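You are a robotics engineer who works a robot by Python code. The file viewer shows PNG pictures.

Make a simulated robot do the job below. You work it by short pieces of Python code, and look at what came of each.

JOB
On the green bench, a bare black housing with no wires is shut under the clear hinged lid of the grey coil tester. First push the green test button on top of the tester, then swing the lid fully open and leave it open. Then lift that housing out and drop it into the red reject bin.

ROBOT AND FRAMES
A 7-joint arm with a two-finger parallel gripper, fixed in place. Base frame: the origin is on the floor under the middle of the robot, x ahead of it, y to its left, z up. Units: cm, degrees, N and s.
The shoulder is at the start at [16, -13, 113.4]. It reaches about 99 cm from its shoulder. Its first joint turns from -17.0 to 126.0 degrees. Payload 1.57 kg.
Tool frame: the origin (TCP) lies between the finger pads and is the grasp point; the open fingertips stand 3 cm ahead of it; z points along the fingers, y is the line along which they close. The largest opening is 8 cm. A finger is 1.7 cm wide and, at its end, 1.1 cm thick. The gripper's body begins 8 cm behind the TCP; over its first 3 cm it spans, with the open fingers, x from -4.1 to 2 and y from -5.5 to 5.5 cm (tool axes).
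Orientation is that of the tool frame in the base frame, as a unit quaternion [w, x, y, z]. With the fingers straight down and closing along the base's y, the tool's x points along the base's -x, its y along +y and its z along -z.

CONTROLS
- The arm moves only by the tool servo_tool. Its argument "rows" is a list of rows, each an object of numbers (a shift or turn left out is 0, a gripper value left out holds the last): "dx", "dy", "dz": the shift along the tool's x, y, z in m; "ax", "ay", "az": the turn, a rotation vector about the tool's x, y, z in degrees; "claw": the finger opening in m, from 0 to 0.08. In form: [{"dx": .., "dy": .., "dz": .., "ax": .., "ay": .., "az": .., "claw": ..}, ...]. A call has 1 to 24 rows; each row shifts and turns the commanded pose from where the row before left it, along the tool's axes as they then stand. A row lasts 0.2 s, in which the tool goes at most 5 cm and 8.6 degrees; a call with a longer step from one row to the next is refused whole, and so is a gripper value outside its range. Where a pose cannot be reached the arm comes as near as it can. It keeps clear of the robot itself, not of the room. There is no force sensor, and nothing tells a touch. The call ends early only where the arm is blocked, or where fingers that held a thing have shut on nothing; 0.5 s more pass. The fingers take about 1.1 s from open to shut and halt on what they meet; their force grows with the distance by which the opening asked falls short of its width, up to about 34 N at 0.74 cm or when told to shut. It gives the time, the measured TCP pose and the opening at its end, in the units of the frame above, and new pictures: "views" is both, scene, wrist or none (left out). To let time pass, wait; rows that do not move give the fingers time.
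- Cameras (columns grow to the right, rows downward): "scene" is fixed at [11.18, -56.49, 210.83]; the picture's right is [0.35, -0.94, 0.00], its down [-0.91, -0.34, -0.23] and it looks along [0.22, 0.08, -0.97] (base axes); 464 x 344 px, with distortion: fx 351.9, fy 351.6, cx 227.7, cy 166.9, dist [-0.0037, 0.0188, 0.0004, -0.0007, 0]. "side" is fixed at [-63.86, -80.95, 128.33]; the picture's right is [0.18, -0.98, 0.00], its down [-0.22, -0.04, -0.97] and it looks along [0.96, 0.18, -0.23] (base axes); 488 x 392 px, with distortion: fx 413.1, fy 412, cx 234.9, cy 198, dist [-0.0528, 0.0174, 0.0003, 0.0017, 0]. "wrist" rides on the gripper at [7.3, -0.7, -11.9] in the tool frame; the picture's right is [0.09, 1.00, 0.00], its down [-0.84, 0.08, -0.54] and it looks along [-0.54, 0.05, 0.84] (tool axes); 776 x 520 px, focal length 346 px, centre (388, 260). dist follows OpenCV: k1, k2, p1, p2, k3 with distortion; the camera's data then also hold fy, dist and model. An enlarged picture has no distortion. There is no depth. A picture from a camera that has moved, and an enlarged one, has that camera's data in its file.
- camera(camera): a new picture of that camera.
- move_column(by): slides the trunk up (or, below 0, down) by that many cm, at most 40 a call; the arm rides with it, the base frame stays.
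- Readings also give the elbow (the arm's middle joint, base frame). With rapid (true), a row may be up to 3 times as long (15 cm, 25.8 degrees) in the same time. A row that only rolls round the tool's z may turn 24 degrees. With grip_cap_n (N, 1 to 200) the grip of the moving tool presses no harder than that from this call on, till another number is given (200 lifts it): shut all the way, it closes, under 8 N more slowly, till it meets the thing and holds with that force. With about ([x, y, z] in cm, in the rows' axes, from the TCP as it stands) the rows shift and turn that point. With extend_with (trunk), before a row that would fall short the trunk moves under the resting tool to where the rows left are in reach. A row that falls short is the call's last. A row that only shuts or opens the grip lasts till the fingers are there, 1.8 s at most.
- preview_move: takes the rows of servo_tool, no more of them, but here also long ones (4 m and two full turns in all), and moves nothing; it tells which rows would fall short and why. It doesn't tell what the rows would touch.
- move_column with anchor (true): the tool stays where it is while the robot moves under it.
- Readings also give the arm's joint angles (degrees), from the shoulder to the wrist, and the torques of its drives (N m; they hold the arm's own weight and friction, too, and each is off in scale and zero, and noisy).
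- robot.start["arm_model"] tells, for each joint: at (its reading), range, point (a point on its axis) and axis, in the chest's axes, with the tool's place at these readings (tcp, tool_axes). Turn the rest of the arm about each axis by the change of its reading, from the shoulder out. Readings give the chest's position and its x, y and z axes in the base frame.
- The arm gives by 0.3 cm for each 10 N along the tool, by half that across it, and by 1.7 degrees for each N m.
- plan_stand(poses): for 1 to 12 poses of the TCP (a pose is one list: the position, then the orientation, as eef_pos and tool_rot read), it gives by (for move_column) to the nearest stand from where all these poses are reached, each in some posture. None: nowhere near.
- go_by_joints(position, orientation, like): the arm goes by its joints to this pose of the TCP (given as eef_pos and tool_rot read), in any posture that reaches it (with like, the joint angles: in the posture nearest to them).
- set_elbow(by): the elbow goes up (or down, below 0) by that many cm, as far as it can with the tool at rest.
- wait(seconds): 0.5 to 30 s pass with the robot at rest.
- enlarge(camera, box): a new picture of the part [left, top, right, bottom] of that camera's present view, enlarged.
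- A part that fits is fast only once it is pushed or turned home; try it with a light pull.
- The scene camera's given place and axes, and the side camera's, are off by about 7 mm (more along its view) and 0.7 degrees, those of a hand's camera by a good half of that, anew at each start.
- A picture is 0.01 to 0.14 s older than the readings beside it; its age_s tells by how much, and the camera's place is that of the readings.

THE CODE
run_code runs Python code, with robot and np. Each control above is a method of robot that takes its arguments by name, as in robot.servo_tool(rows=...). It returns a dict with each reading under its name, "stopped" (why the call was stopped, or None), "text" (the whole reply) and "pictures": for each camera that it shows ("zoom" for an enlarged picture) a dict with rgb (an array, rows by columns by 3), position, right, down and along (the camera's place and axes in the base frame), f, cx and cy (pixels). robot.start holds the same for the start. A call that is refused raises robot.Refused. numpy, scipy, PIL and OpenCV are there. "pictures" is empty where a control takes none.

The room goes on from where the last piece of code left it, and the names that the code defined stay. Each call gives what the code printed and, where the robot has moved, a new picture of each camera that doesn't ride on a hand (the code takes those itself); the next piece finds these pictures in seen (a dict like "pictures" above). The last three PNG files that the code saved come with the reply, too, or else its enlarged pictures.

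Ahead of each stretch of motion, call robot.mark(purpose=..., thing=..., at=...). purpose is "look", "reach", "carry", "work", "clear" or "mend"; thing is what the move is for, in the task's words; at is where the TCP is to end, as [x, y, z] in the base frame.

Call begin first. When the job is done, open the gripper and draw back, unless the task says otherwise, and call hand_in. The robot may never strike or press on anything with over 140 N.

Request:
begin()

```text
The code runs in /workdir/runs/start0.
t: 0.0
eef_pos: [51.29, -2.46, 129.16]
tool_rot: [0.001, 0.0, 1.0, 0.0]
finger_gap: 7.98
joint angles: [32.5, -6.3, 44.6, 104.2, 4.5, 80.4, 11.2]
joint torques: [0.12, -4.5, 0.4, -9.75, -0.05, 0.17, -0.06]
elbow: [15.96, -9.94, 153.56]
trunk travel left (down, up): [-70.9, 8.1]
chest position: [16.12, 0.09, 113.31]
chest axes: [[1.0, 0.0002, -0.0003], [-0.0002, 1.0, -0.0003], [0.0003, 0.0003, 1.0]]
at 0 s; pictures: scene, side
```

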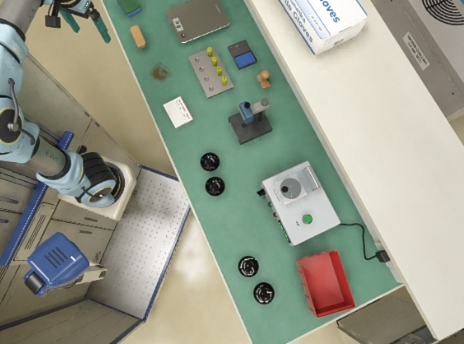

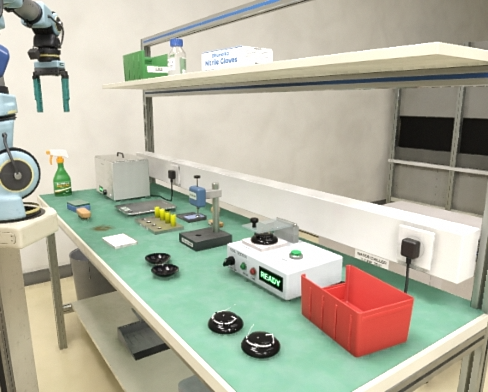

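```python
print({k:v for k,v in robot.start.items() if k not in('pictures','text')})
for k,p in robot.start['pictures'].items(): print(k,{a:b for a,b in p.items() if a!='rgb'})
z1=robot.enlarge(camera='scene',box=[245,150,355,255])
z2=robot.enlarge(camera='side',box=[215,200,355,310])
z3=robot.camera(camera='wrist')
from PIL import Image
def sv(p,n): Image.fromarray(np.asarray(p['rgb']).astype('uint8')).save(n+'.png')
sv(z1['pictures']['zoom'],'a');sv(z2['pictures']['zoom'],'b');sv(z3['pictures']['wrist'],'c')
for z in (z1,z2,z3):
  for k,p in z['pictures'].items(): print(k,p['rgb'].shape,{a:b for a,b in p.items() if a!='rgb'})
```

```text
{'stopped': None, 't': 0.0, 'eef_pos': [51.29, -2.46, 129.16], 'tool_rot': [0.001, 0.0, 1.0, 0.0], 'finger_gap': 7.98, 'joint angles': [32.5, -6.3, 44.6, 104.2, 4.5, 80.4, 11.2], 'joint torques': [0.12, -4.5, 0.4, -9.75, -0.05, 0.17, -0.06], 'elbow': [15.96, -9.94, 153.56], 'trunk travel left (down, up)': [-70.9, 8.1], 'chest position': [16.12, 0.09, 113.31], 'chest axes': [[1.0, 0.0002, -0.0003], [-0.0002, 1.0, -0.0003], [0.0003, 0.0003, 1.0]], 'arm_model': {'at': [32.48, -6.27, 44.61, 104.15, 4.45, 80.37, 11.19], 'range': [[-15.0, 124.0], [-18.0, 155.0], [-147.0, 147.0], [2.0, 147.0], [-164.0, 164.0], [-115.0, 115.0], [-172.0, 172.0]], 'point': [[-0.03, -13.03, -9.96], [-0.04, -13.03, 0.04], [-1.15, -12.33, 12.05], [0.04, -9.85, 40.38], [11.68, -7.24, 42.31], [35.17, -2.59, 38.25], [35.17, -2.59, 31.25]], 'axis': [[0.0003, 0.0003, -1.0], [0.5371, 0.8435, 0.0004], [-0.0924, 0.0583, 0.994], [-0.2065, 0.9755, -0.0765], [0.9671, 0.1916, -0.1673], [-0.1943, 0.9809, 0.0001], [0.0, 0.0001, -1.0]], 'slides': [False, False, False, False, False, False, False], 'tcp': [35.17, -2.58, 15.75], 'tool_axes': [[-1.0, -0.0002, 0.0], [-0.0002, 1.0, 0.0001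], [0.0, 0.0001, -1.0]]}}
scene {'position': array([ 11.18, -56.49, 210.83]), 'right': array([ 0.3469, -0.9379,  0.    ]), 'down': array([-0.9126, -0.3375, -0.2309]), 'along': array([ 0.2166,  0.0801, -0.973 ]), 'f': 351.9, 'cx': 227.7, 'cy': 166.9, 'fy': 351.6, 'dist': array([-0.0037,  0.0188,  0.0004, -0.0007,  0.    ]), 'model': 'radial', 'age_s': 0.085}
wrist {'position': array([ 43.82,  -3.21, 140.8 ]), 'right': array([-9.210e-02,  9.957e-01, -7.000e-04]), 'down': array([0.8366, 0.0777, 0.5422]), 'along': array([ 0.54  ,  0.0493, -0.8402]), 'f': 346.4, 'cx': 388.0, 'cy': 260.0, 'age_s': 0.021}
side {'position': array([-63.86, -80.95, 128.33]), 'right': array([ 0.1798, -0.9837,  0.    ]), 'down': array([-0.2233, -0.0408, -0.9739]), 'along': array([ 0.958 ,  0.1751, -0.227 ]), 'f': 413.1, 'cx': 234.9, 'cy': 198.0, 'fy': 412.0, 'dist': array([-0.0528,  0.0174,  0.0003,  0.0017,  0.    ]), 'model': 'radial', 'age_s': 0.07}
zoom (348, 464, 3) {'position': array([ 11.18, -56.49, 210.83]), 'right': array([ 0.3469, -0.9379,  0.    ]), 'down': array([-0.9126, -0.3375, -0.2309]), 'along': array([ 0.2166,  0.0801, -0.973 ]), 'f': 1164.3, 'cx': -7.4, 'cy': 56.0, 'age_s': 0.085}
zoom (392, 488, 3) {'position': array([-63.86, -80.95, 128.33]), 'right': array([ 0.1798, -0.9837,  0.    ]), 'down': array([-0.2233, -0.0408, -0.9739]), 'along': array([ 0.958 ,  0.1751, -0.227 ]), 'f': 1431.6, 'cx': 69.2, 'cy': -3.6, 'age_s': 0.07}
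wrist (520, 776, 3) {'position': array([ 43.82,  -3.21, 140.8 ]), 'right': array([-9.210e-02,  9.957e-01, -7.000e-04]), 'down': array([0.8366, 0.0777, 0.5422]), 'along': array([ 0.54  ,  0.0493, -0.8402]), 'f': 346.4, 'cx': 388.0, 'cy': 260.0, 'age_s': 0.021}
at 0 s; pictures: a.png, b.png, c.png
```

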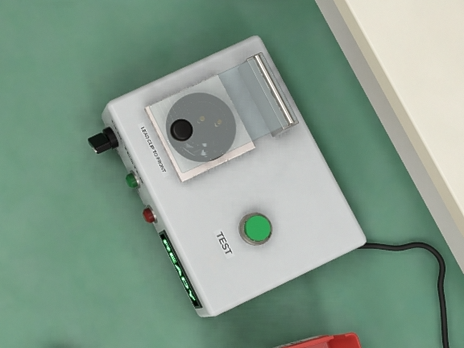

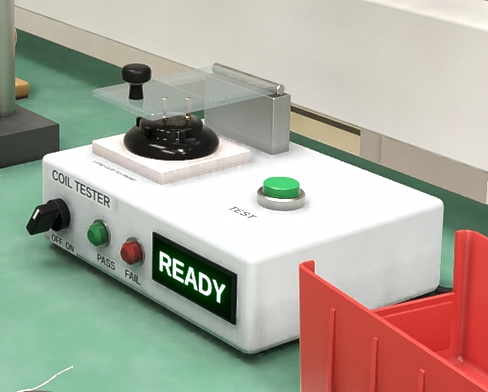

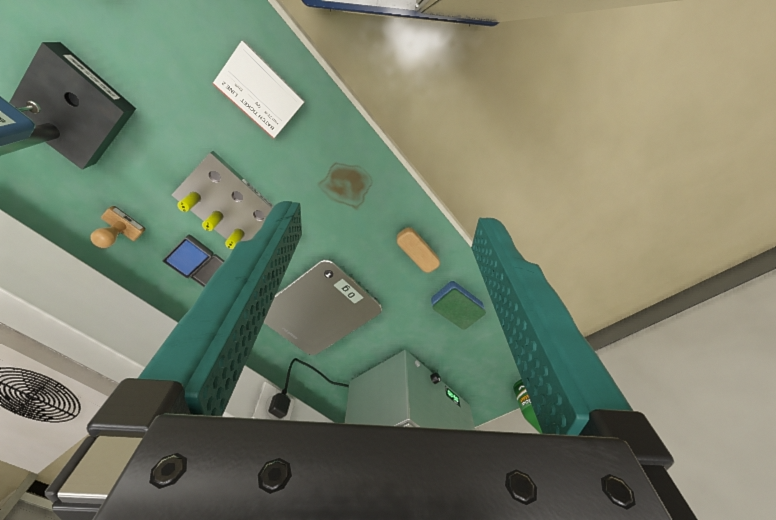

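```python
import cv2
from scipy.spatial.transform import Rotation as R
def Z(cam,box):
    return robot.enlarge(camera=cam,box=box)['pictures']['zoom']
def sv(p,n,s=1):
    im=Image.fromarray(np.asarray(p['rgb']).astype('uint8'))
    if s!=1: im=im.resize((int(im.width*s),int(im.height*s)),Image.LANCZOS)
    im.save(n+'.png')
def ray(p,u,v):
    f=p['f'];fy=p.get('fy',f)
    if 'dist' in p:
        K=np.array([[f,0,p['cx']],[0,fy,p['cy']],[0,0,1.]])
        x,y=cv2.undistortPoints(np.array([[[u,v]]],float),K,np.array(p['dist'],float))[0,0]
    else: x,y=(u-p['cx'])/f,(v-p['cy'])/fy
    d=np.array(p['along'])+x*np.array(p['right'])+y*np.array(p['down'])
    return np.array(p['position'],float),d/np.linalg.norm(d)
def tri(*obs):
    A=np.zeros((3,3));b=np.zeros(3);rs=[ray(*o) for o in obs]
    for o,d in rs:
        M=np.eye(3)-np.outer(d,d);A+=M;b+=M@o
    x=np.linalg.solve(A,b)
    return x.round(2),[round(float(np.linalg.norm(np.cross(x-o,d))),2) for o,d in rs]
def atz(p,u,v,z):
    o,d=ray(p,u,v);return (o+d*(z-o[2])/d[2]).round(2)
def proj(p,X):
    d=np.array(X,float)-p['position'];x=d@p['right']/(d@p['along']);y=d@p['down']/(d@p['along'])
    if 'dist' in p:
        k1,k2,p1,p2,k3=p['dist'];r2=x*x+y*y;g=1+k1*r2+k2*r2*r2
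        x,y=x*g+2*p1*x*y+p2*(r2+2*x*x),y*g+p1*(r2+2*y*y)+2*p2*x*y
    return np.array([p['cx']+p['f']*x,p['cy']+p.get('fy',p['f'])*y])
S1=Z('scene',[262,155,338,212]);D1=Z('side',[232,205,313,270])
sv(S1,'a',2);sv(D1,'b',2)
S0=z1['pictures']['zoom'];D0=z2['pictures']['zoom']
print('button',tri((S0,258,227),(D0,282,183)))
print('knob',tri((S0,181,130),(D0,136,68)))
print('hinge',tri((S0,255,57),(D0,215,66)),tri((S0,295,123),(D0,279,89)))
S2=Z('scene',[270,235,390,325]);sv(S2,'c',2)
```

```text
button (array([ 30.07, -78.25,  93.45]), [0.39, 0.39])
knob (array([ 35.44, -67.35,  99.6 ]), [0.38, 0.38])
hinge (array([ 45.6 , -72.27,  97.14]), [0.41, 0.41]) (array([ 40.52, -77.75,  97.09]), [0.16, 0.16])
at 0 s; pictures: a.png, b.png, c.png
```

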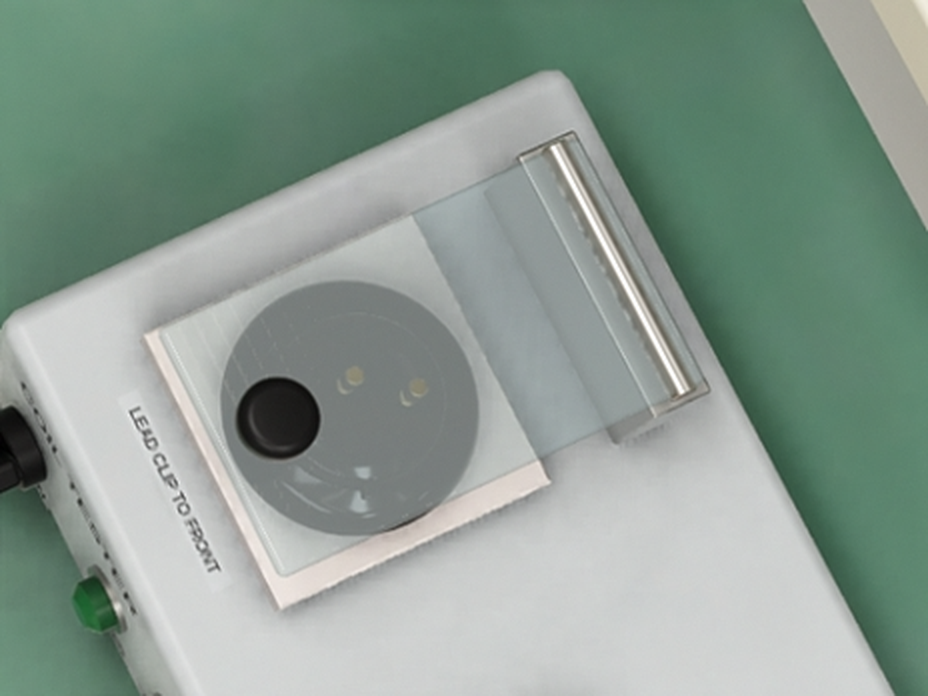

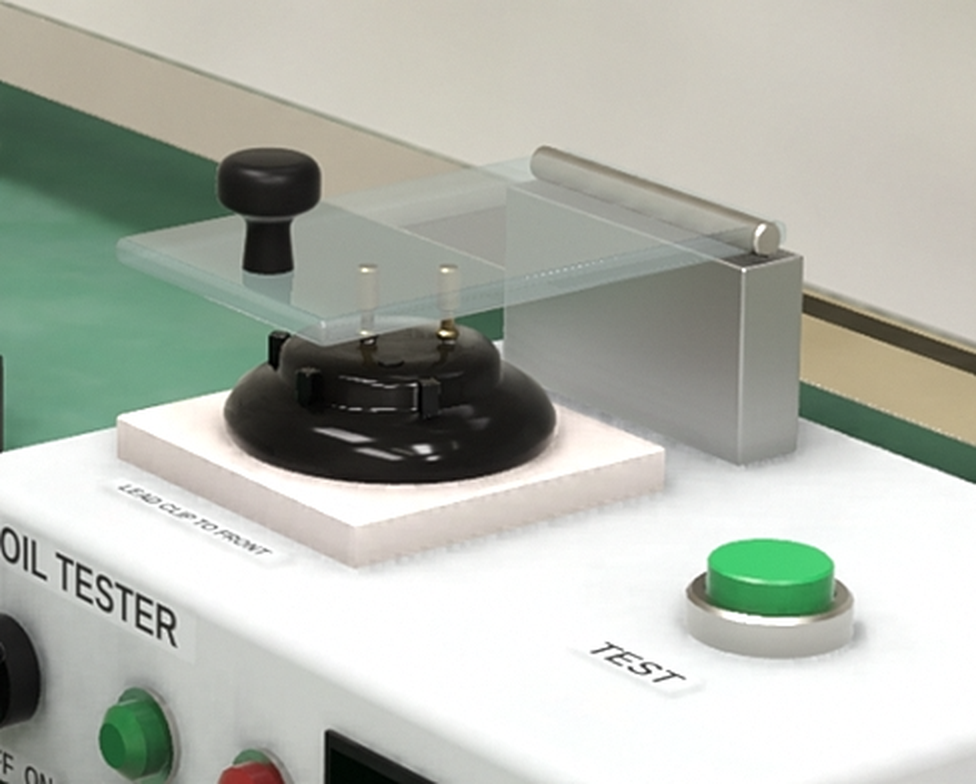

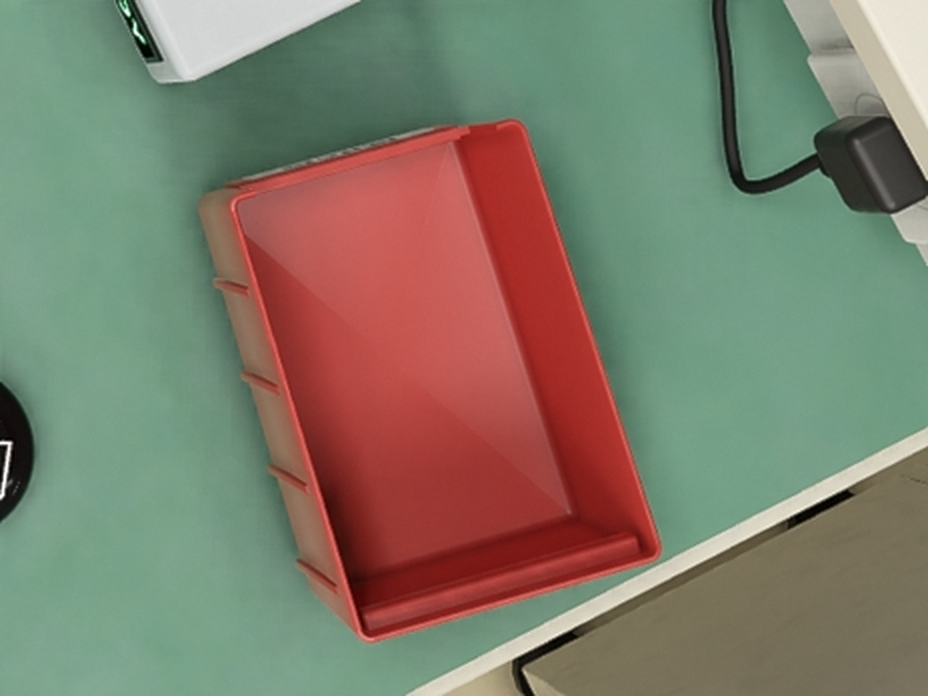

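```python
def T(n,a,b,P=S1,Q=D1,s=2):
    r=tri((P,a[0]/s,a[1]/s),(Q,b[0]/s,b[1]/s));print(n,r);return r[0]
T('knobtop',(279,416),(269,158))
T('hingeL',(557,146),(540,160));T('hingeR',(686,394),(767,238))
T('lidFL',(163,332),(118,242));T('lidFR',(281,574),(324,322))
T('nestFL',(144,336),(118,417));T('nestFR',(280,609),(357,527));T('nestBR',(551,482),(664,449))
T('pin1',(355,376),(368,268));T('pin2',(418,387),(449,268))
T('postFR',(654,411),(745,268));T('postBR',(708,388),(803,256))
D2=Z('side',[290,255,430,365]);sv(D2,'a',2)
D3=Z('side',[60,0,488,343]);sv(D3,'b',2)
S3=robot.camera(camera='scene')['pictures']['scene'];sv(S3,'c',2)
```

```text
knobtop (array([ 35.48, -67.39,  99.72]), [0.37, 0.37])
hingeL (array([ 45.76, -72.36,  97.04]), [0.3, 0.3])
hingeR (array([ 40.4 , -77.7 ,  97.05]), [0.33, 0.33])
lidFL (array([ 37.12, -63.94,  97.21]), [0.33, 0.33])
lidFR (array([ 31.98, -69.01,  97.3 ]), [0.38, 0.38])
nestFL (array([ 37.8 , -63.79,  92.99]), [0.38, 0.38])
nestFR (array([ 31.84, -69.75,  92.98]), [0.39, 0.39])
nestBR (array([ 37.79, -75.69,  92.99]), [0.38, 0.38])
pin1 (array([ 37.89, -69.25,  96.67]), [0.36, 0.36])
pin2 (array([ 38.19, -70.96,  96.67]), [0.37, 0.37])
postFR (array([ 39.81, -77.19,  96.51]), [0.4, 0.4])
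postBR (array([ 40.92, -78.39,  96.51]), [0.42, 0.42])
at 0 s; pictures: a.png, b.png, c.png
```

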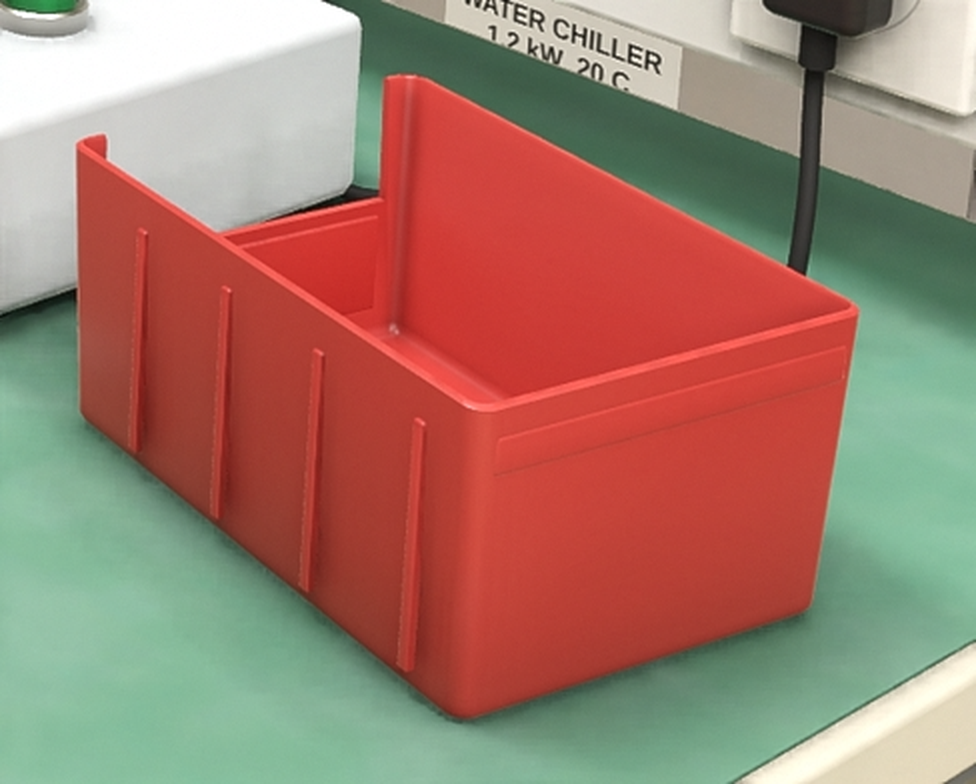

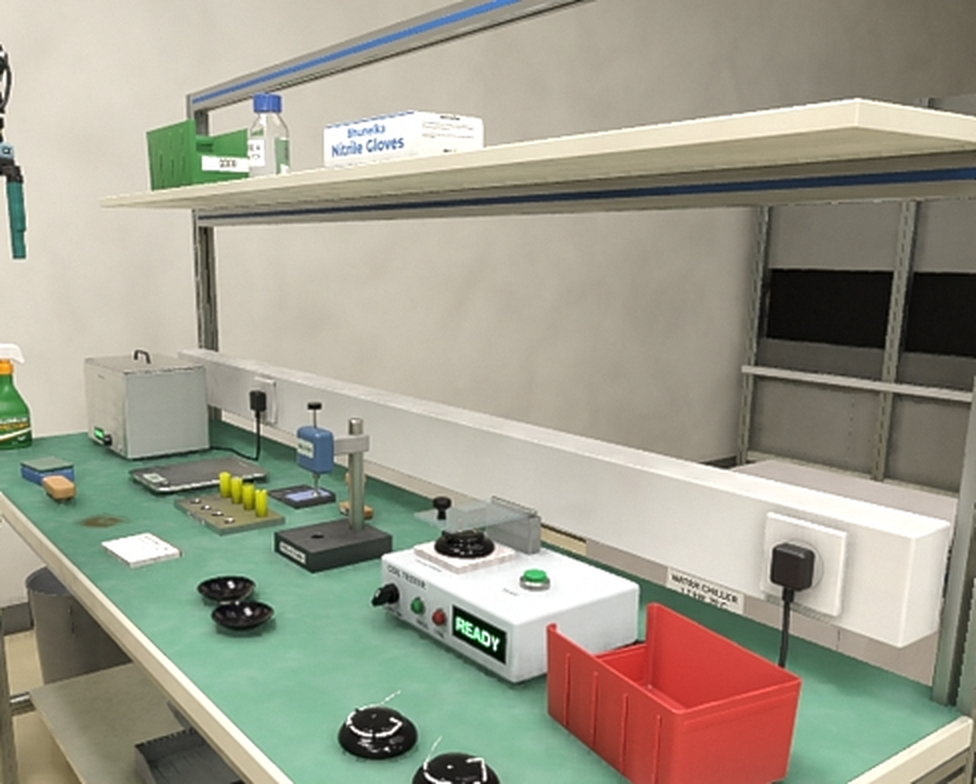

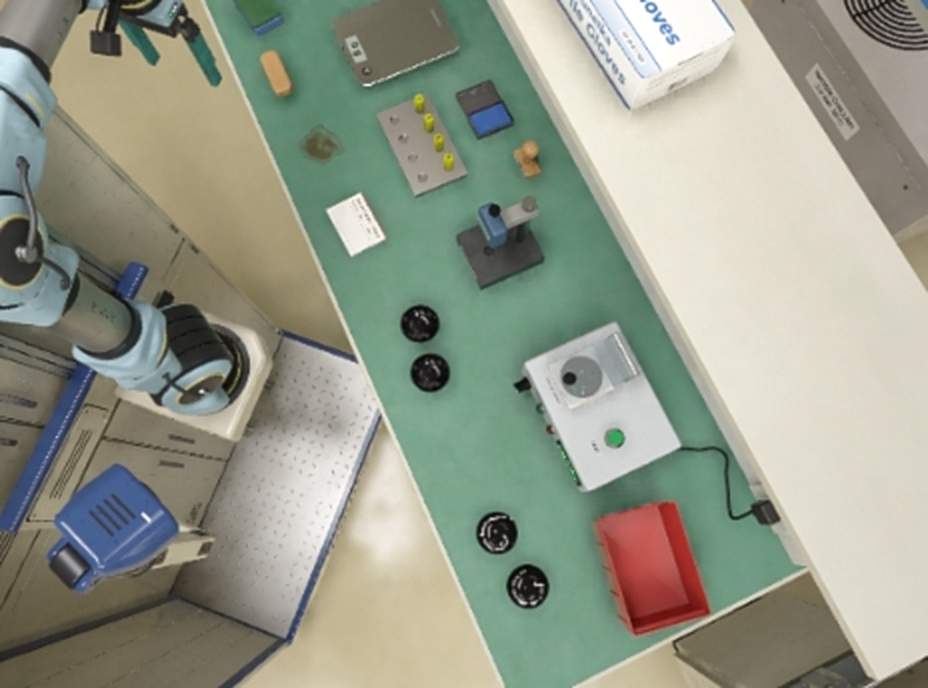

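```python
sc=T('shelf corner',(874,680),(858,99),S3,D3)
U=np.array([1,-1,0])/2**.5 # into the bench
V=np.array([1,1,0])/2**.5  # to the left along the bench
UP=np.array([0,0,1.])
def B(x): x=np.array(x,float);return np.array([x@U,x@V,x[2]]).round(2)
def W(u,v,z): return u*U+v*V+z*UP
print(B(sc),B(atz(S3,496/2,0,sc[2])),B(atz(S3,684/2,342/2,sc[2])))
for n,a,b in [('binFL',(232,200),(80,145)),('binFR',(366,640),(482,410)),('binBR',(660,560),(857,308)),('binBL',(522,122),(415,76))]:
    print(B(T(n,a,b,S2,D2)))
print(B(T('binbot',(200,203),(82,415),S2,D2)))
print(B(T('press knob',(495,211),(314,405),S3,D3)),B(T('press post',(530,204),(356,421),S3,D3)))
for n,x in dict(knob=[35.48,-67.39,99.72],hL=[45.76,-72.36,97.04],hR=[40.4,-77.7,97.05],lFL=[37.12,-63.94,97.21],lFR=[31.98,-69.01,97.3],nFL=[37.8,-63.79,92.99],nFR=[31.84,-69.75,92.98],nBR=[37.79,-75.69,92.99],but=[30.07,-78.25,93.45],sh=[16,-13,113.4],tcp=[51.29,-2.46,129.16]).items(): print(n,B(x))
D4=Z('side',[130,235,211,300]);sv(D4,'a',2)
D5=Z('side',[200,298,285,366]);sv(D5,'b',2)
D6=Z('side',[0,0,160,128]);sv(D6,'c',2)
```

```text
shelf corner (array([   9.39, -100.05,  137.72]), [0.35, 0.35])
[ 77.39 -64.11 137.72] [ 76.83  19.23 137.72] [ 76.86 -27.27 137.72]
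binFL (array([ 16.21, -79.89,  93.5 ]), [0.39, 0.39])
[ 67.95 -45.03  93.5 ]
binFR (array([  1.71, -90.02,  93.62]), [0.32, 0.32])
[ 64.86 -62.44  93.62]
binBR (array([   8.71, -100.25,   93.76]), [0.31, 0.31])
[ 77.05 -64.73  93.76]
binBL (array([ 23.42, -90.29,  93.55]), [0.34, 0.34])
[ 80.41 -47.28  93.55]
binbot (array([ 15.96, -80.28,  84.76]), [0.37, 0.37])
[ 68.05 -45.48  84.76]
press knob (array([ 55.61, -47.08, 106.25]), [0.27, 0.27])
press post (array([ 60.02, -51.85, 103.34]), [0.33, 0.33])
[ 72.61   6.03 106.25] [ 79.1    5.78 103.34]
knob [ 72.74 -22.56  99.72]
hL [ 83.52 -18.81  97.04]
hR [ 83.51 -26.38  97.05]
lFL [ 71.46 -18.96  97.21]
lFR [ 71.41 -26.18  97.3 ]
nFL [ 71.83 -18.38  92.99]
nFR [ 71.83 -26.81  92.98]
nBR [ 80.24 -26.8   92.99]
but [ 76.59 -34.07  93.45]
sh [ 20.51   2.12 113.4 ]
tcp [ 38.01  34.53 129.16]
at 0 s; pictures: a.png, b.png, c.png
```

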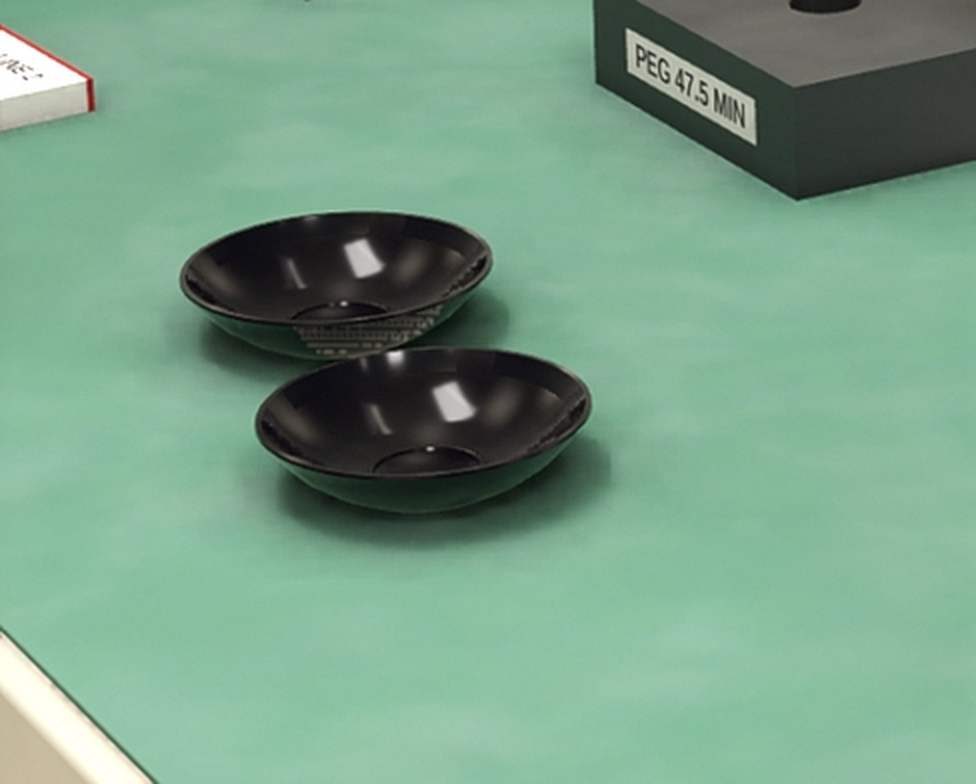

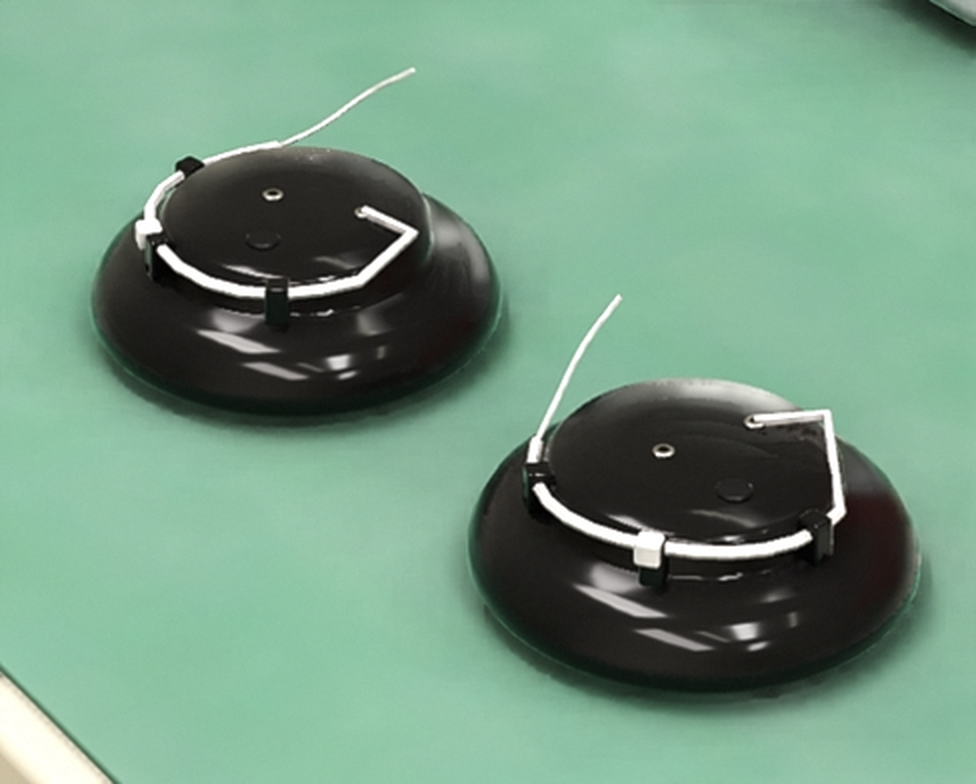

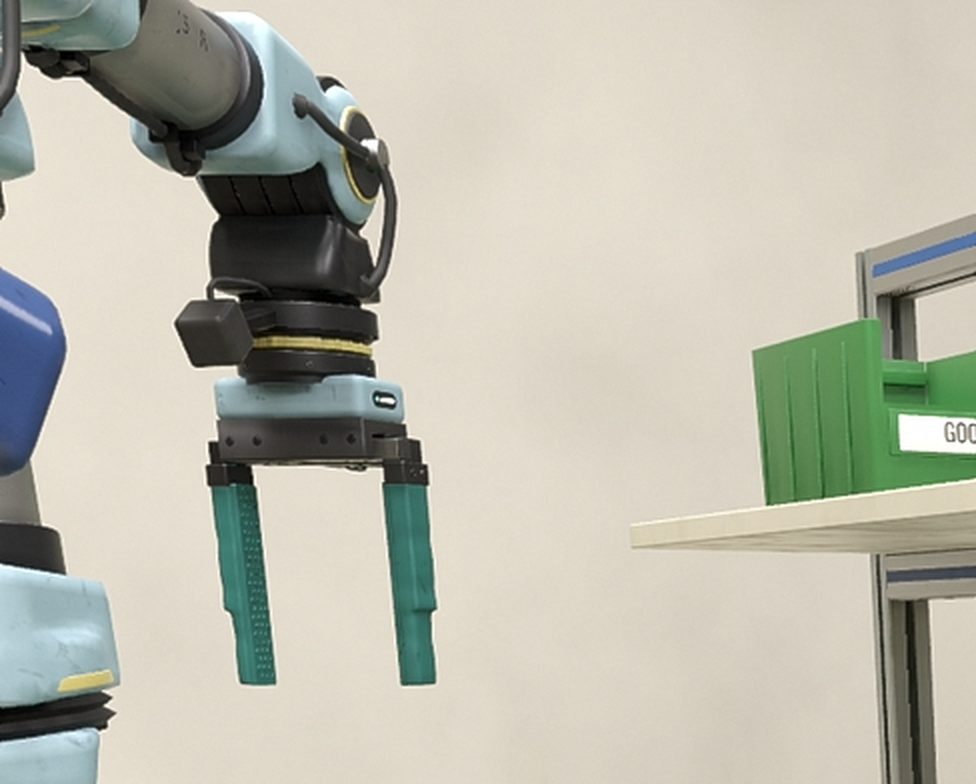

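```python
from scipy.spatial.transform import Slerp
from scipy.interpolate import CubicSpline, PchipInterpolator
def q2R(q): return R.from_quat([q[1],q[2],q[3],q[0]])
def R2q(r): x=r.as_quat();return [float(x[3]),float(x[0]),float(x[1]),float(x[2])]
def ORI(phi,yaw=0):
    a=np.radians(phi);z=np.cos(a)*U-np.sin(a)*UP;y=V;x=np.cross(y,z)
    return R.from_rotvec(np.radians(yaw)*UP)*R.from_matrix(np.c_[x,y,z])
state=robot.start
cmd=[np.array(state['eef_pos']),q2R(state['tool_rot'])]
def mkrows(poses,start=None):
    p,r=start or cmd;rows=[]
    for P,Q,c in poses:
        d=r.inv().apply(np.array(P)-p)/100;a=(r.inv()*Q).as_rotvec(degrees=True)
        row=dict(dx=d[0],dy=d[1],dz=d[2],ax=a[0],ay=a[1],az=a[2])
        if c is not None: row['claw']=c/100
        rows.append({k:float(v) for k,v in row.items()});p,r=np.array(P),Q
    return rows
def stats(rows): return len(rows),max(100*np.linalg.norm([r['dx'],r['dy'],r['dz']]) for r in rows),max(np.linalg.norm([r['ax'],r['ay'],r['az']]) for r in rows)
def go(poses,**kw):
    global state,cmd
    st=[np.array(state['eef_pos']),q2R(state['tool_rot'])]
    state=robot.servo_tool(rows=mkrows(poses,st),**kw)
    cmd=[np.array(poses[-1][0]),poses[-1][1]]
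    print(state['text']);print('bench',B(state['eef_pos']),'aim',B(cmd[0]),'rot err',(cmd[1].inv()*q2R(state['tool_rot'])).as_rotvec(degrees=True).round(2))
    return state
def ease(n,ramp=3):
    w=np.minimum(1,np.minimum(np.arange(1,n+1),np.arange(n,0,-1))/(ramp+.5));return np.cumsum(w)/w.sum()
def bez(P,n,ramp=3):
    P=np.array(P,float);from math import comb
    t=np.linspace(0,1,400);k=len(P)-1
    C=sum(comb(k,i)*((1-t)**(k-i)*t**i)[:,None]*P[i] for i in range(k+1))
    L=np.r_[0,np.cumsum(np.linalg.norm(np.diff(C,axis=0),axis=1))];s=ease(n,ramp)
    return np.c_[[np.interp(s*L[-1],L,C[:,i]) for i in range(3)]].T,s
def path(P,r0,r1,n,claw=None,ramp=3):
    X,s=bez(P,n,ramp);sl=Slerp([0,1],R.concatenate([r0,r1]))
    return [(X[i],sl(min(1,s[i])),claw(s[i]) if callable(claw) else claw) for i in range(n)]
def shelfd(P,Q):
    w=B(np.array(P)-22.5*Q.apply([0,0,1]));return round(float(np.hypot(max(0,76.8-w[0]),max(0,135.6-w[2],w[2]-137.7))),1)
print('shelf underside',tri((S3,437,340),(D3,429,49.5)), [proj(D3,[9.39,-100.05,z])*2 for z in (137.7,135.7)])
print('tips',[proj(D6,[51.29+dx,-2.46+s*y,126.16])*2 for s in (1,-1) for y in (4,5.1) for dx in(-.85,)],'wrist',proj(D6,[51.29,-2.46,151.66])*2,proj(D6,[51.29,-2.46,156.66])*2)
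p1=path([cmd[0],W(50,-5,108),W(71,-29,103.5)],cmd[1],ORI(90),21,claw=lambda s:8 if s<.6 else 0)
print(stats(mkrows(p1)),[shelfd(a,b) for a,b,c in p1])
print(robot.preview_move(rows=mkrows(p1))['text'])
```

```text
shelf underside (array([   9.39, -100.05,  137.72]), [0.35, 0.35]) [array([852.92935574, 102.17839132]), array([849.76503609, 132.10914424])]
tips [array([238.26468109, 675.29352047]), array([219.08252525, 675.22684262]), array([379.5779976 , 675.78473054]), array([399.26061568, 675.85314801])] wrist [265.24032726 144.03871919] [254.1344926   33.74825066]
(21, np.float64(4.172613872184896), np.float64(2.4418679710666704)) [40.8, 39.8, 38.4, 36.8, 35.1, 33.5, 31.9, 30.2, 28.6, 27.0, 25.2, 23.5, 21.7, 19.9, 18.2, 16.5, 14.8, 13.3, 12.1, 11.5, 11.2]
every row is in reach
at 0 s; pictures: scene, side
```

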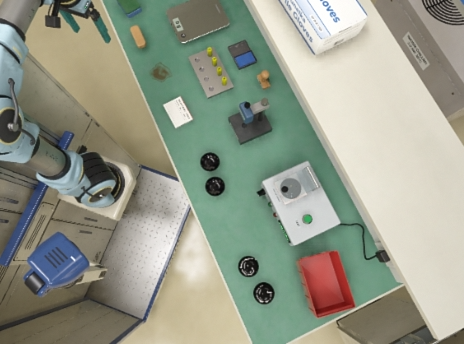

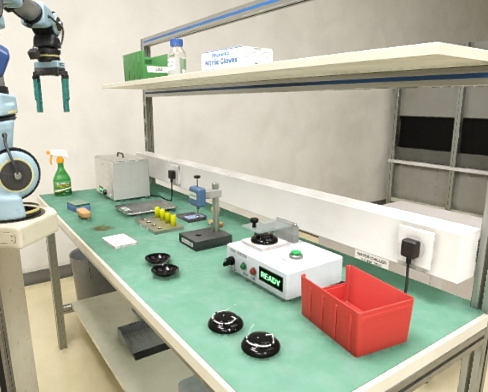

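```python
p1=path([cmd[0],W(50,-12,109),W(71,-32,104)],cmd[1],ORI(90),21,claw=lambda s:8 if s<.45 else 0)
print(stats(mkrows(p1)),[shelfd(a,b) for a,b,c in p1][-5:])
robot.mark(purpose='reach',thing='green test button',at=list(map(float,W(76.3,-33.5,98.5))))
s=go(p1,views='wrist');W1=s['pictures']['wrist'];sv(W1,'a',1.5)
st1=s
D7=Z('side',[222,190,322,270]);sv(D7,'b',2)
S7=Z('scene',[245,150,355,255]);sv(S7,'c',2)
```

```text
(21, np.float64(4.3096891286426), np.float64(2.4418679710666704)) [15.0, 13.2, 11.9, 11.1, 10.8]
t: 5.2
eef_pos: [27.3, -72.94, 104.04]
tool_rot: [-0.001, 0.381, 0.925, 0.003]
finger_gap: 0.02
joint angles: [67.8, 40.6, -18.2, 82.3, 13.7, 59.6, -44.2]
joint torques: [-0.15, -24.15, -1.01, -8.64, -0.12, 0.24, -0.03]
elbow: [25.73, -40.02, 141.52]
joints allow a turn about the tool's z of: [250.0, -170.0]
trunk travel left (down, up): [-70.9, 8.1]
chest position: [16.04, 0.06, 113.45]
chest axes: [[1.0, -0.0001, -0.0003], [0.0001, 1.0, 0.0005], [0.0003, -0.0005, 1.0]]
bench [ 70.88 -32.27 104.04] aim [ 71. -32. 104.] rot err [-0.27  0.24 -0.23]
at 5 s; pictures: scene, side, a.png, b.png, c.png
```

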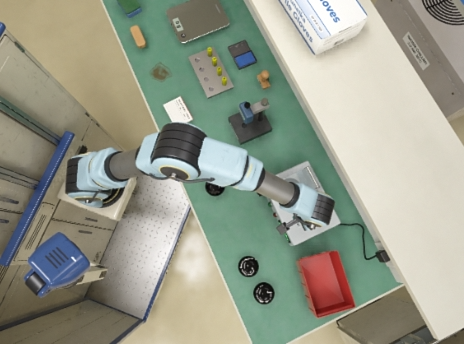

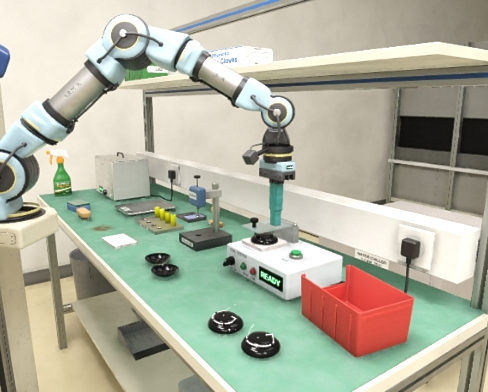

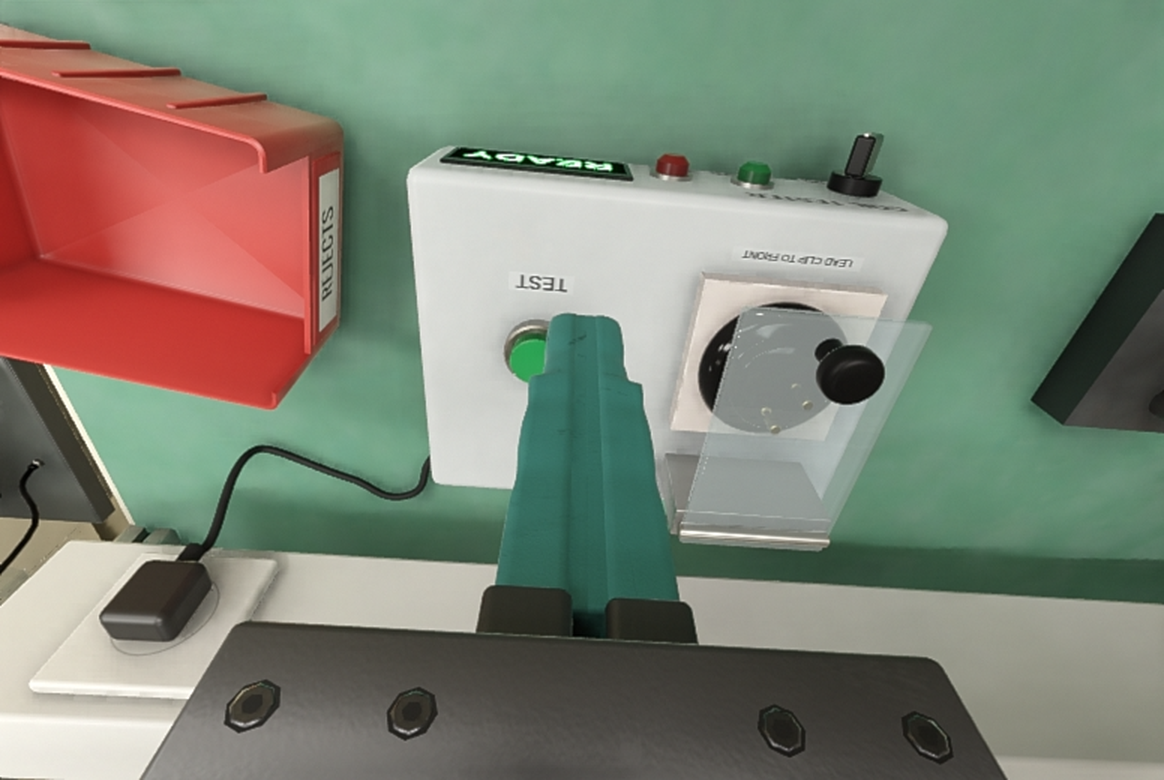

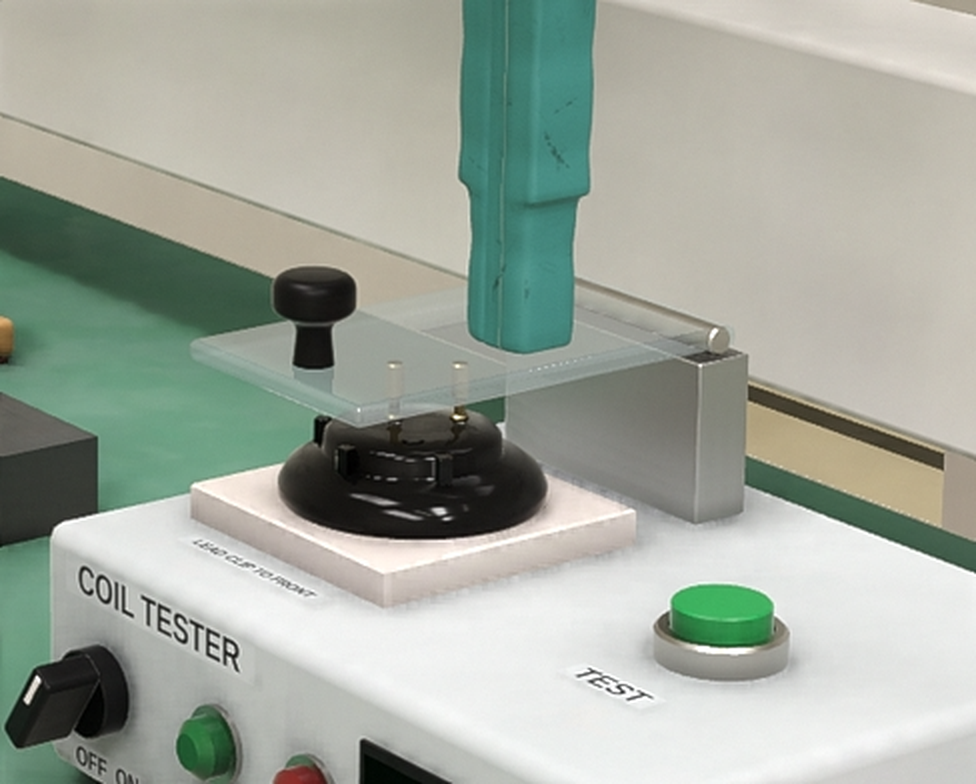

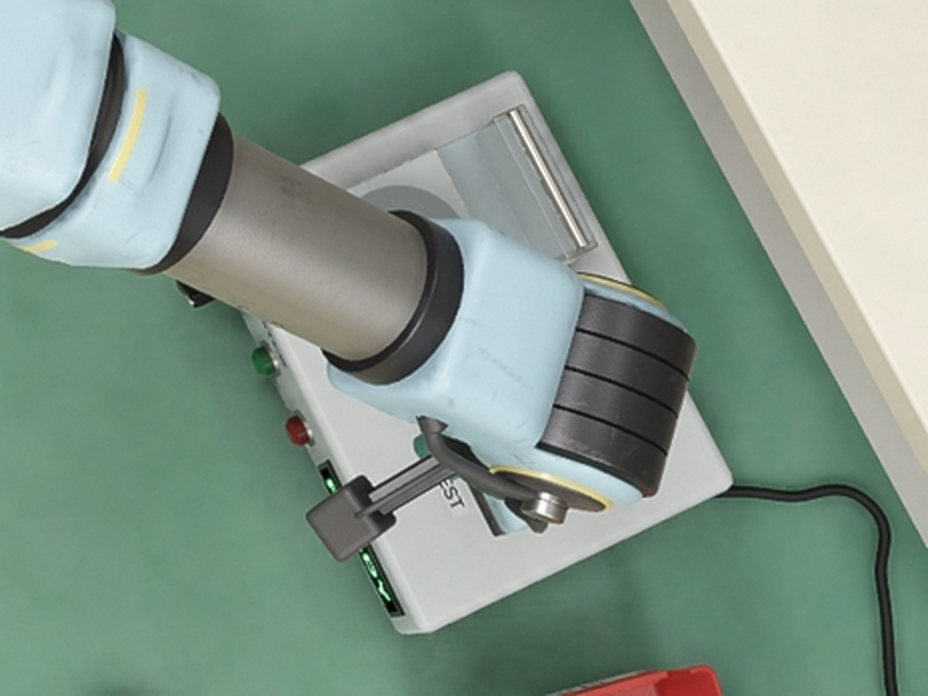

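```python
Wz=Z('wrist',[400,170,700,371]);sv(Wz,'a',1.5)
Wb=Z('wrist',[300,170,450,270]);sv(Wb,'b',1.5)
Rt=q2R(st1['tool_rot']);Pt=np.array(st1['eef_pos'])
for x,y in [(.85,0),(.85,1.1),(.85,-1.1),(-.85,-1.1),(0,0)]:
    X=Pt+Rt.apply([x,y,3]);print(x,y,proj(D7,X)*2,proj(Wb,X)*1.5)
W0=z3['pictures']['wrist']
for y in (-5.1,-4,4,5.1):print(y,proj(W0,np.array(robot.start['eef_pos'])+q2R(robot.start['tool_rot']).apply([.85,y,3])))
print(Rt.inv().apply(Wb['position']-Pt), q2R(robot.start['tool_rot']).inv().apply(W0['position']-robot.start['eef_pos']))
```

```text
0.85 0 [457.5872419  333.55488055] [698.93658606 250.41332238]
0.85 1.1 [427.9958026  322.34181052] [881.291918   266.12500213]
0.85 -1.1 [487.73377239 344.97829103] [515.35150902 234.59568817]
-0.85 -1.1 [543.45692884 333.20224982] [499.68408829 485.33641074]
0 0 [485.48088603 327.74894   ] [685.81571421 378.41466352]
-5.1 [278.9579356  199.55823661]
-4 [303.46942321 201.65016103]
4 [476.77175169 216.44058819]
5.1 [499.93962857 218.41784261]
[  7.27914168  -0.67765706 -11.97339873] [  7.44670508  -0.75       -11.65491671]
at 5 s; pictures: a.png, b.png
```

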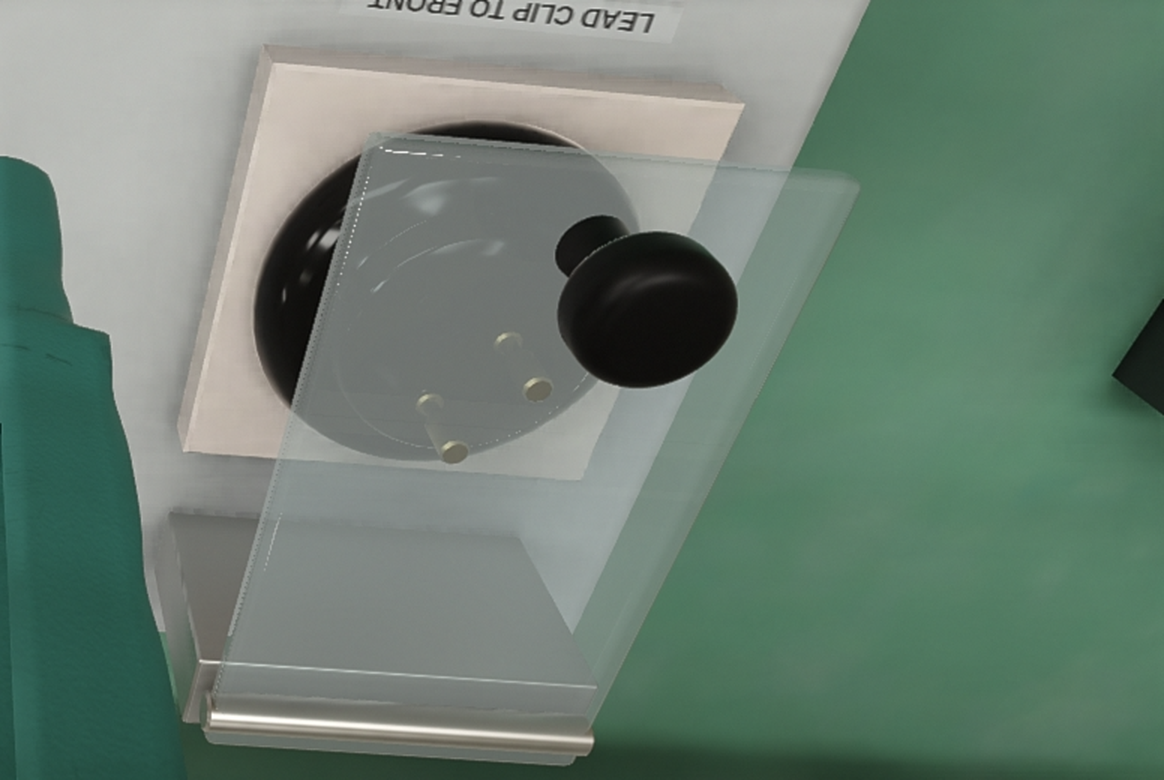

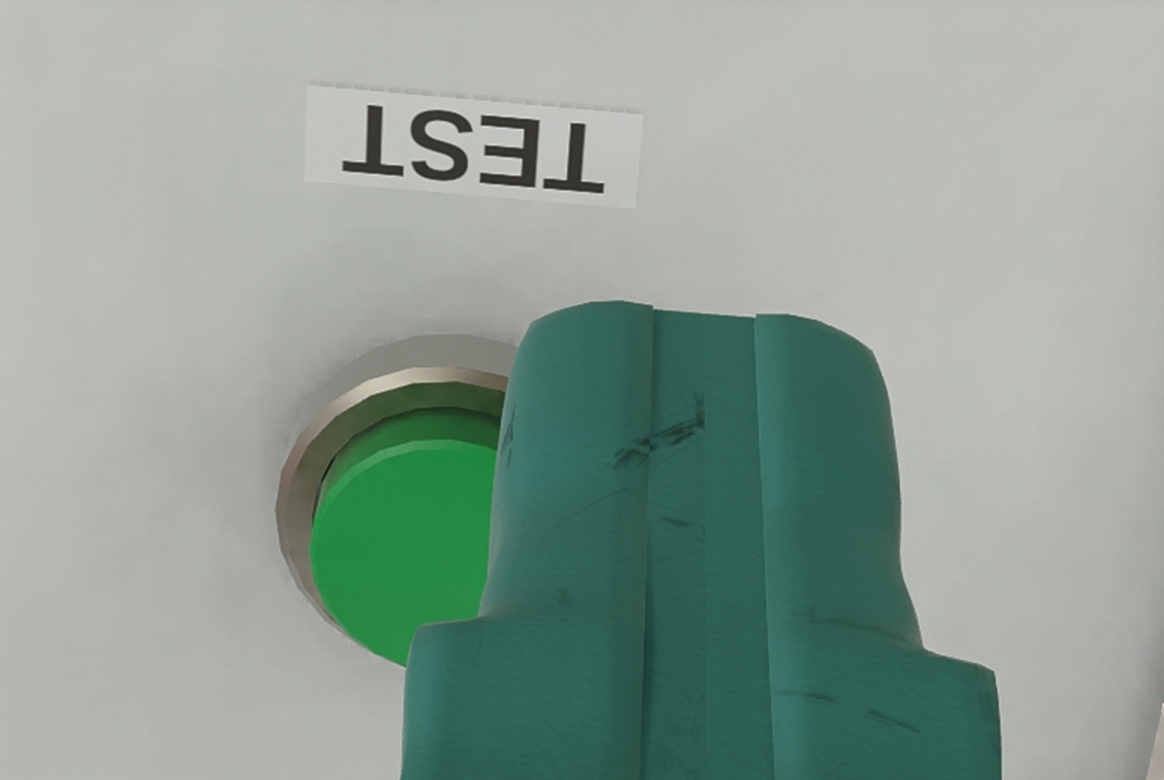

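```python
from scipy.optimize import least_squares
OB=[] # (point name or xyz, camkey, pic, u, v, sigma_cm)
def add(n,key,p,uv,s,sig=.04): OB.append((n,key,p,uv[0]/s,uv[1]/s,sig))
tab=dict(hingeL=[(557,146),(540,160),(592,742)],hingeR=[(686,394),(767,238),(208,718)],nestFL=[(144,336),(118,417),(745,103)],nestFR=[(280,609),(357,527),(273,63)],nestBR=[(551,482),(664,449),(186,452)],pin1=[(355,376),(368,268),(539,390)],pin2=[(418,387),(449,268),(455,452)],postFR=[(654,411),(745,268),(200,660)],postBR=[(708,388),(803,256),(186,723)],lidFL=[(163,332),(118,242),(860,186)],lidFR=[(281,574),(324,322),(373,148)])
for n,(a,b,c) in tab.items(): add(n,'S',S1,a,2);add(n,'D',D1,b,2);add(n,'W1',Wz,c,1.5)
add('button','S',S0,(258,227),1,.07);add('button','D',D1,(770,560),2);add('button','W1',Wb,(436,556),1.5,.1)
add('knob','S',S1,(279,416),2);add('knob','D',D1,(269,158),2)
add('binFL','S',S2,(232,200),2,.15);add('binFL','D',D2,(84,143),2,.15);add('binFL','W1',W1,(260,143),1.5,.15)
add('binBL','S',S2,(522,122),2,.15);add('binBL','D',D2,(415,76),2,.15);add('binBL','W1',W1,(274,406),1.5,.15)
for n,a,b in [('binFR',(366,640),(482,410)),('binBR',(660,560),(857,308))]: add(n,'S',S2,a,2,.15);add(n,'D',D2,b,2,.15)
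add('shelf','S',S3,(874,680),2,.2);add('shelf','D',D3,(858,99),2,.2)
Pm=(Pt+cmd[0])/2
add(Pm+Rt.apply([0,0,3]),'D',D7,(521,340),2,.1)
add(Pm+Rt.apply([.7,0,3]),'W1',Wb,(704,313),1.5,.1)
add(np.array([51.29-.7,-2.46,126.16]),'D',D6,(329,684),2,.2)
add(Pm-22.5*Rt.apply([0,0,1]),'S',S7,(603,390),2,.3)
def corr(p,x):
    q=dict(p);r=R.from_rotvec(np.radians(x[3:]))
    q['position']=p['position']+x[:3]
    for k in('right','down','along'):q[k]=r.apply(p[k])
    return q
def BA():
    keys=sorted({o[1] for o in OB});names=sorted({o[0] for o in OB if isinstance(o[0],str)})
    x0=np.r_[np.zeros(6*len(keys)),np.concatenate([tri(*[(o[2],o[3],o[4]) for o in OB if isinstance(o[0],str) and o[0]==n])[0] for n in names])]
    rays=[ray(o[2],o[3],o[4]) for o in OB]
    def res(x):
        C={k:x[6*i:6*i+6] for i,k in enumerate(keys)};P=dict(zip(names,x[6*len(keys):].reshape(-1,3)));r=[]
        M={k:R.from_rotvec(np.radians(C[k][3:])).as_matrix() for k in keys}
        for k in keys: r+=list(C[k]/(np.array([.5]*3+[.5]*3)*(.55 if k[0]=='W' else 1)))
        for o,(c,d) in zip(OB,rays):
            X=P[o[0]] if isinstance(o[0],str) else o[0]
            r+=list(np.cross(X-c-C[o[1]][:3],M[o[1]]@d)/o[5])
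        return np.array(r)
    f=least_squares(res,x0);x=f.x
    print('cost',f.cost,'max',abs(f.fun).max())
    return {k:x[6*i:6*i+6] for i,k in enumerate(keys)},dict(zip(names,x[6*len(keys):].reshape(-1,3)))
C,PT=BA()
for k in C:print(k,C[k].round(2))
for k in PT:print(k,B(PT[k]))
```

```text
cost 29.463828687524664 max 2.9662072165130247
D [ 0.23  0.38 -0.17  0.14 -0.25  0.29]
S [-0.34  0.27 -0.21 -0.16 -0.06  0.29]
W1 [ 0.08  0.18 -0.4  -0.19  0.34 -0.07]
binBL [ 79.85 -46.98  94.03]
binBR [ 76.69 -64.3   94.18]
binFL [ 67.49 -44.83  94.04]
binFR [ 64.54 -62.11  94.04]
button [ 75.97 -33.9   94.05]
hingeL [ 82.8  -18.66  97.66]
hingeR [ 82.86 -26.17  97.64]
knob [ 72.11 -22.48 100.26]
lidFL [ 70.82 -18.92  97.79]
lidFR [ 70.84 -26.11  97.85]
nestBR [ 79.6  -26.62  93.58]
nestFL [ 71.19 -18.35  93.61]
nestFR [ 71.26 -26.69  93.56]
pin1 [ 75.12 -22.08  97.25]
pin2 [ 76.53 -23.06  97.24]
postBR [ 83.69 -26.32  97.08]
postFR [ 82.05 -26.3   97.05]
shelf [ 77.03 -63.7  137.93]
at 5 s; pictures: none, as the robot has not moved
```

```python
bu,bv,bz=B(PT['button'])
X,_=bez([cmd[0],W(bu,bv,102.5),W(bu,bv,101),W(bu,bv,98)],6,ramp=1)
p2=[(x,ORI(90),0) for x in X]+[(W(bu,bv,z),ORI(90),0) for z in (97.35,96.85,96.5)]
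robot.mark(purpose='work',thing='green test button',at=list(map(float,p2[-1][0])))
s=go(p2,views='wrist');W2=s['pictures']['wrist'];sv(W2,'a',1.5);st2=s
D8=Z('side',[222,208,332,298]);sv(D8,'b',2)
```

```text
t: 7.3
eef_pos: [29.89, -77.69, 96.67]
tool_rot: [-0.002, 0.385, 0.923, -0.004]
finger_gap: 0.02
joint angles: [68.8, 52.5, -16.5, 71.6, 15.0, 57.6, -41.8]
joint torques: [0.1, -25.01, -0.47, -7.39, -0.01, 0.07, -0.07]
elbow: [27.4, -45.27, 135.06]
joints allow a turn about the tool's z of: [240.0, -170.0]
trunk travel left (down, up): [-70.9, 8.1]
chest position: [16.04, 0.06, 113.46]
chest axes: [[1.0, 0.0, -0.0003], [0.0, 1.0, 0.0005], [0.0003, -0.0005, 1.0]]
bench [ 76.07 -33.8   96.67] aim [ 75.97 -33.9   96.5 ] rot err [0.51 0.04 0.28]
at 7 s; pictures: scene, side, a.png, b.png
```

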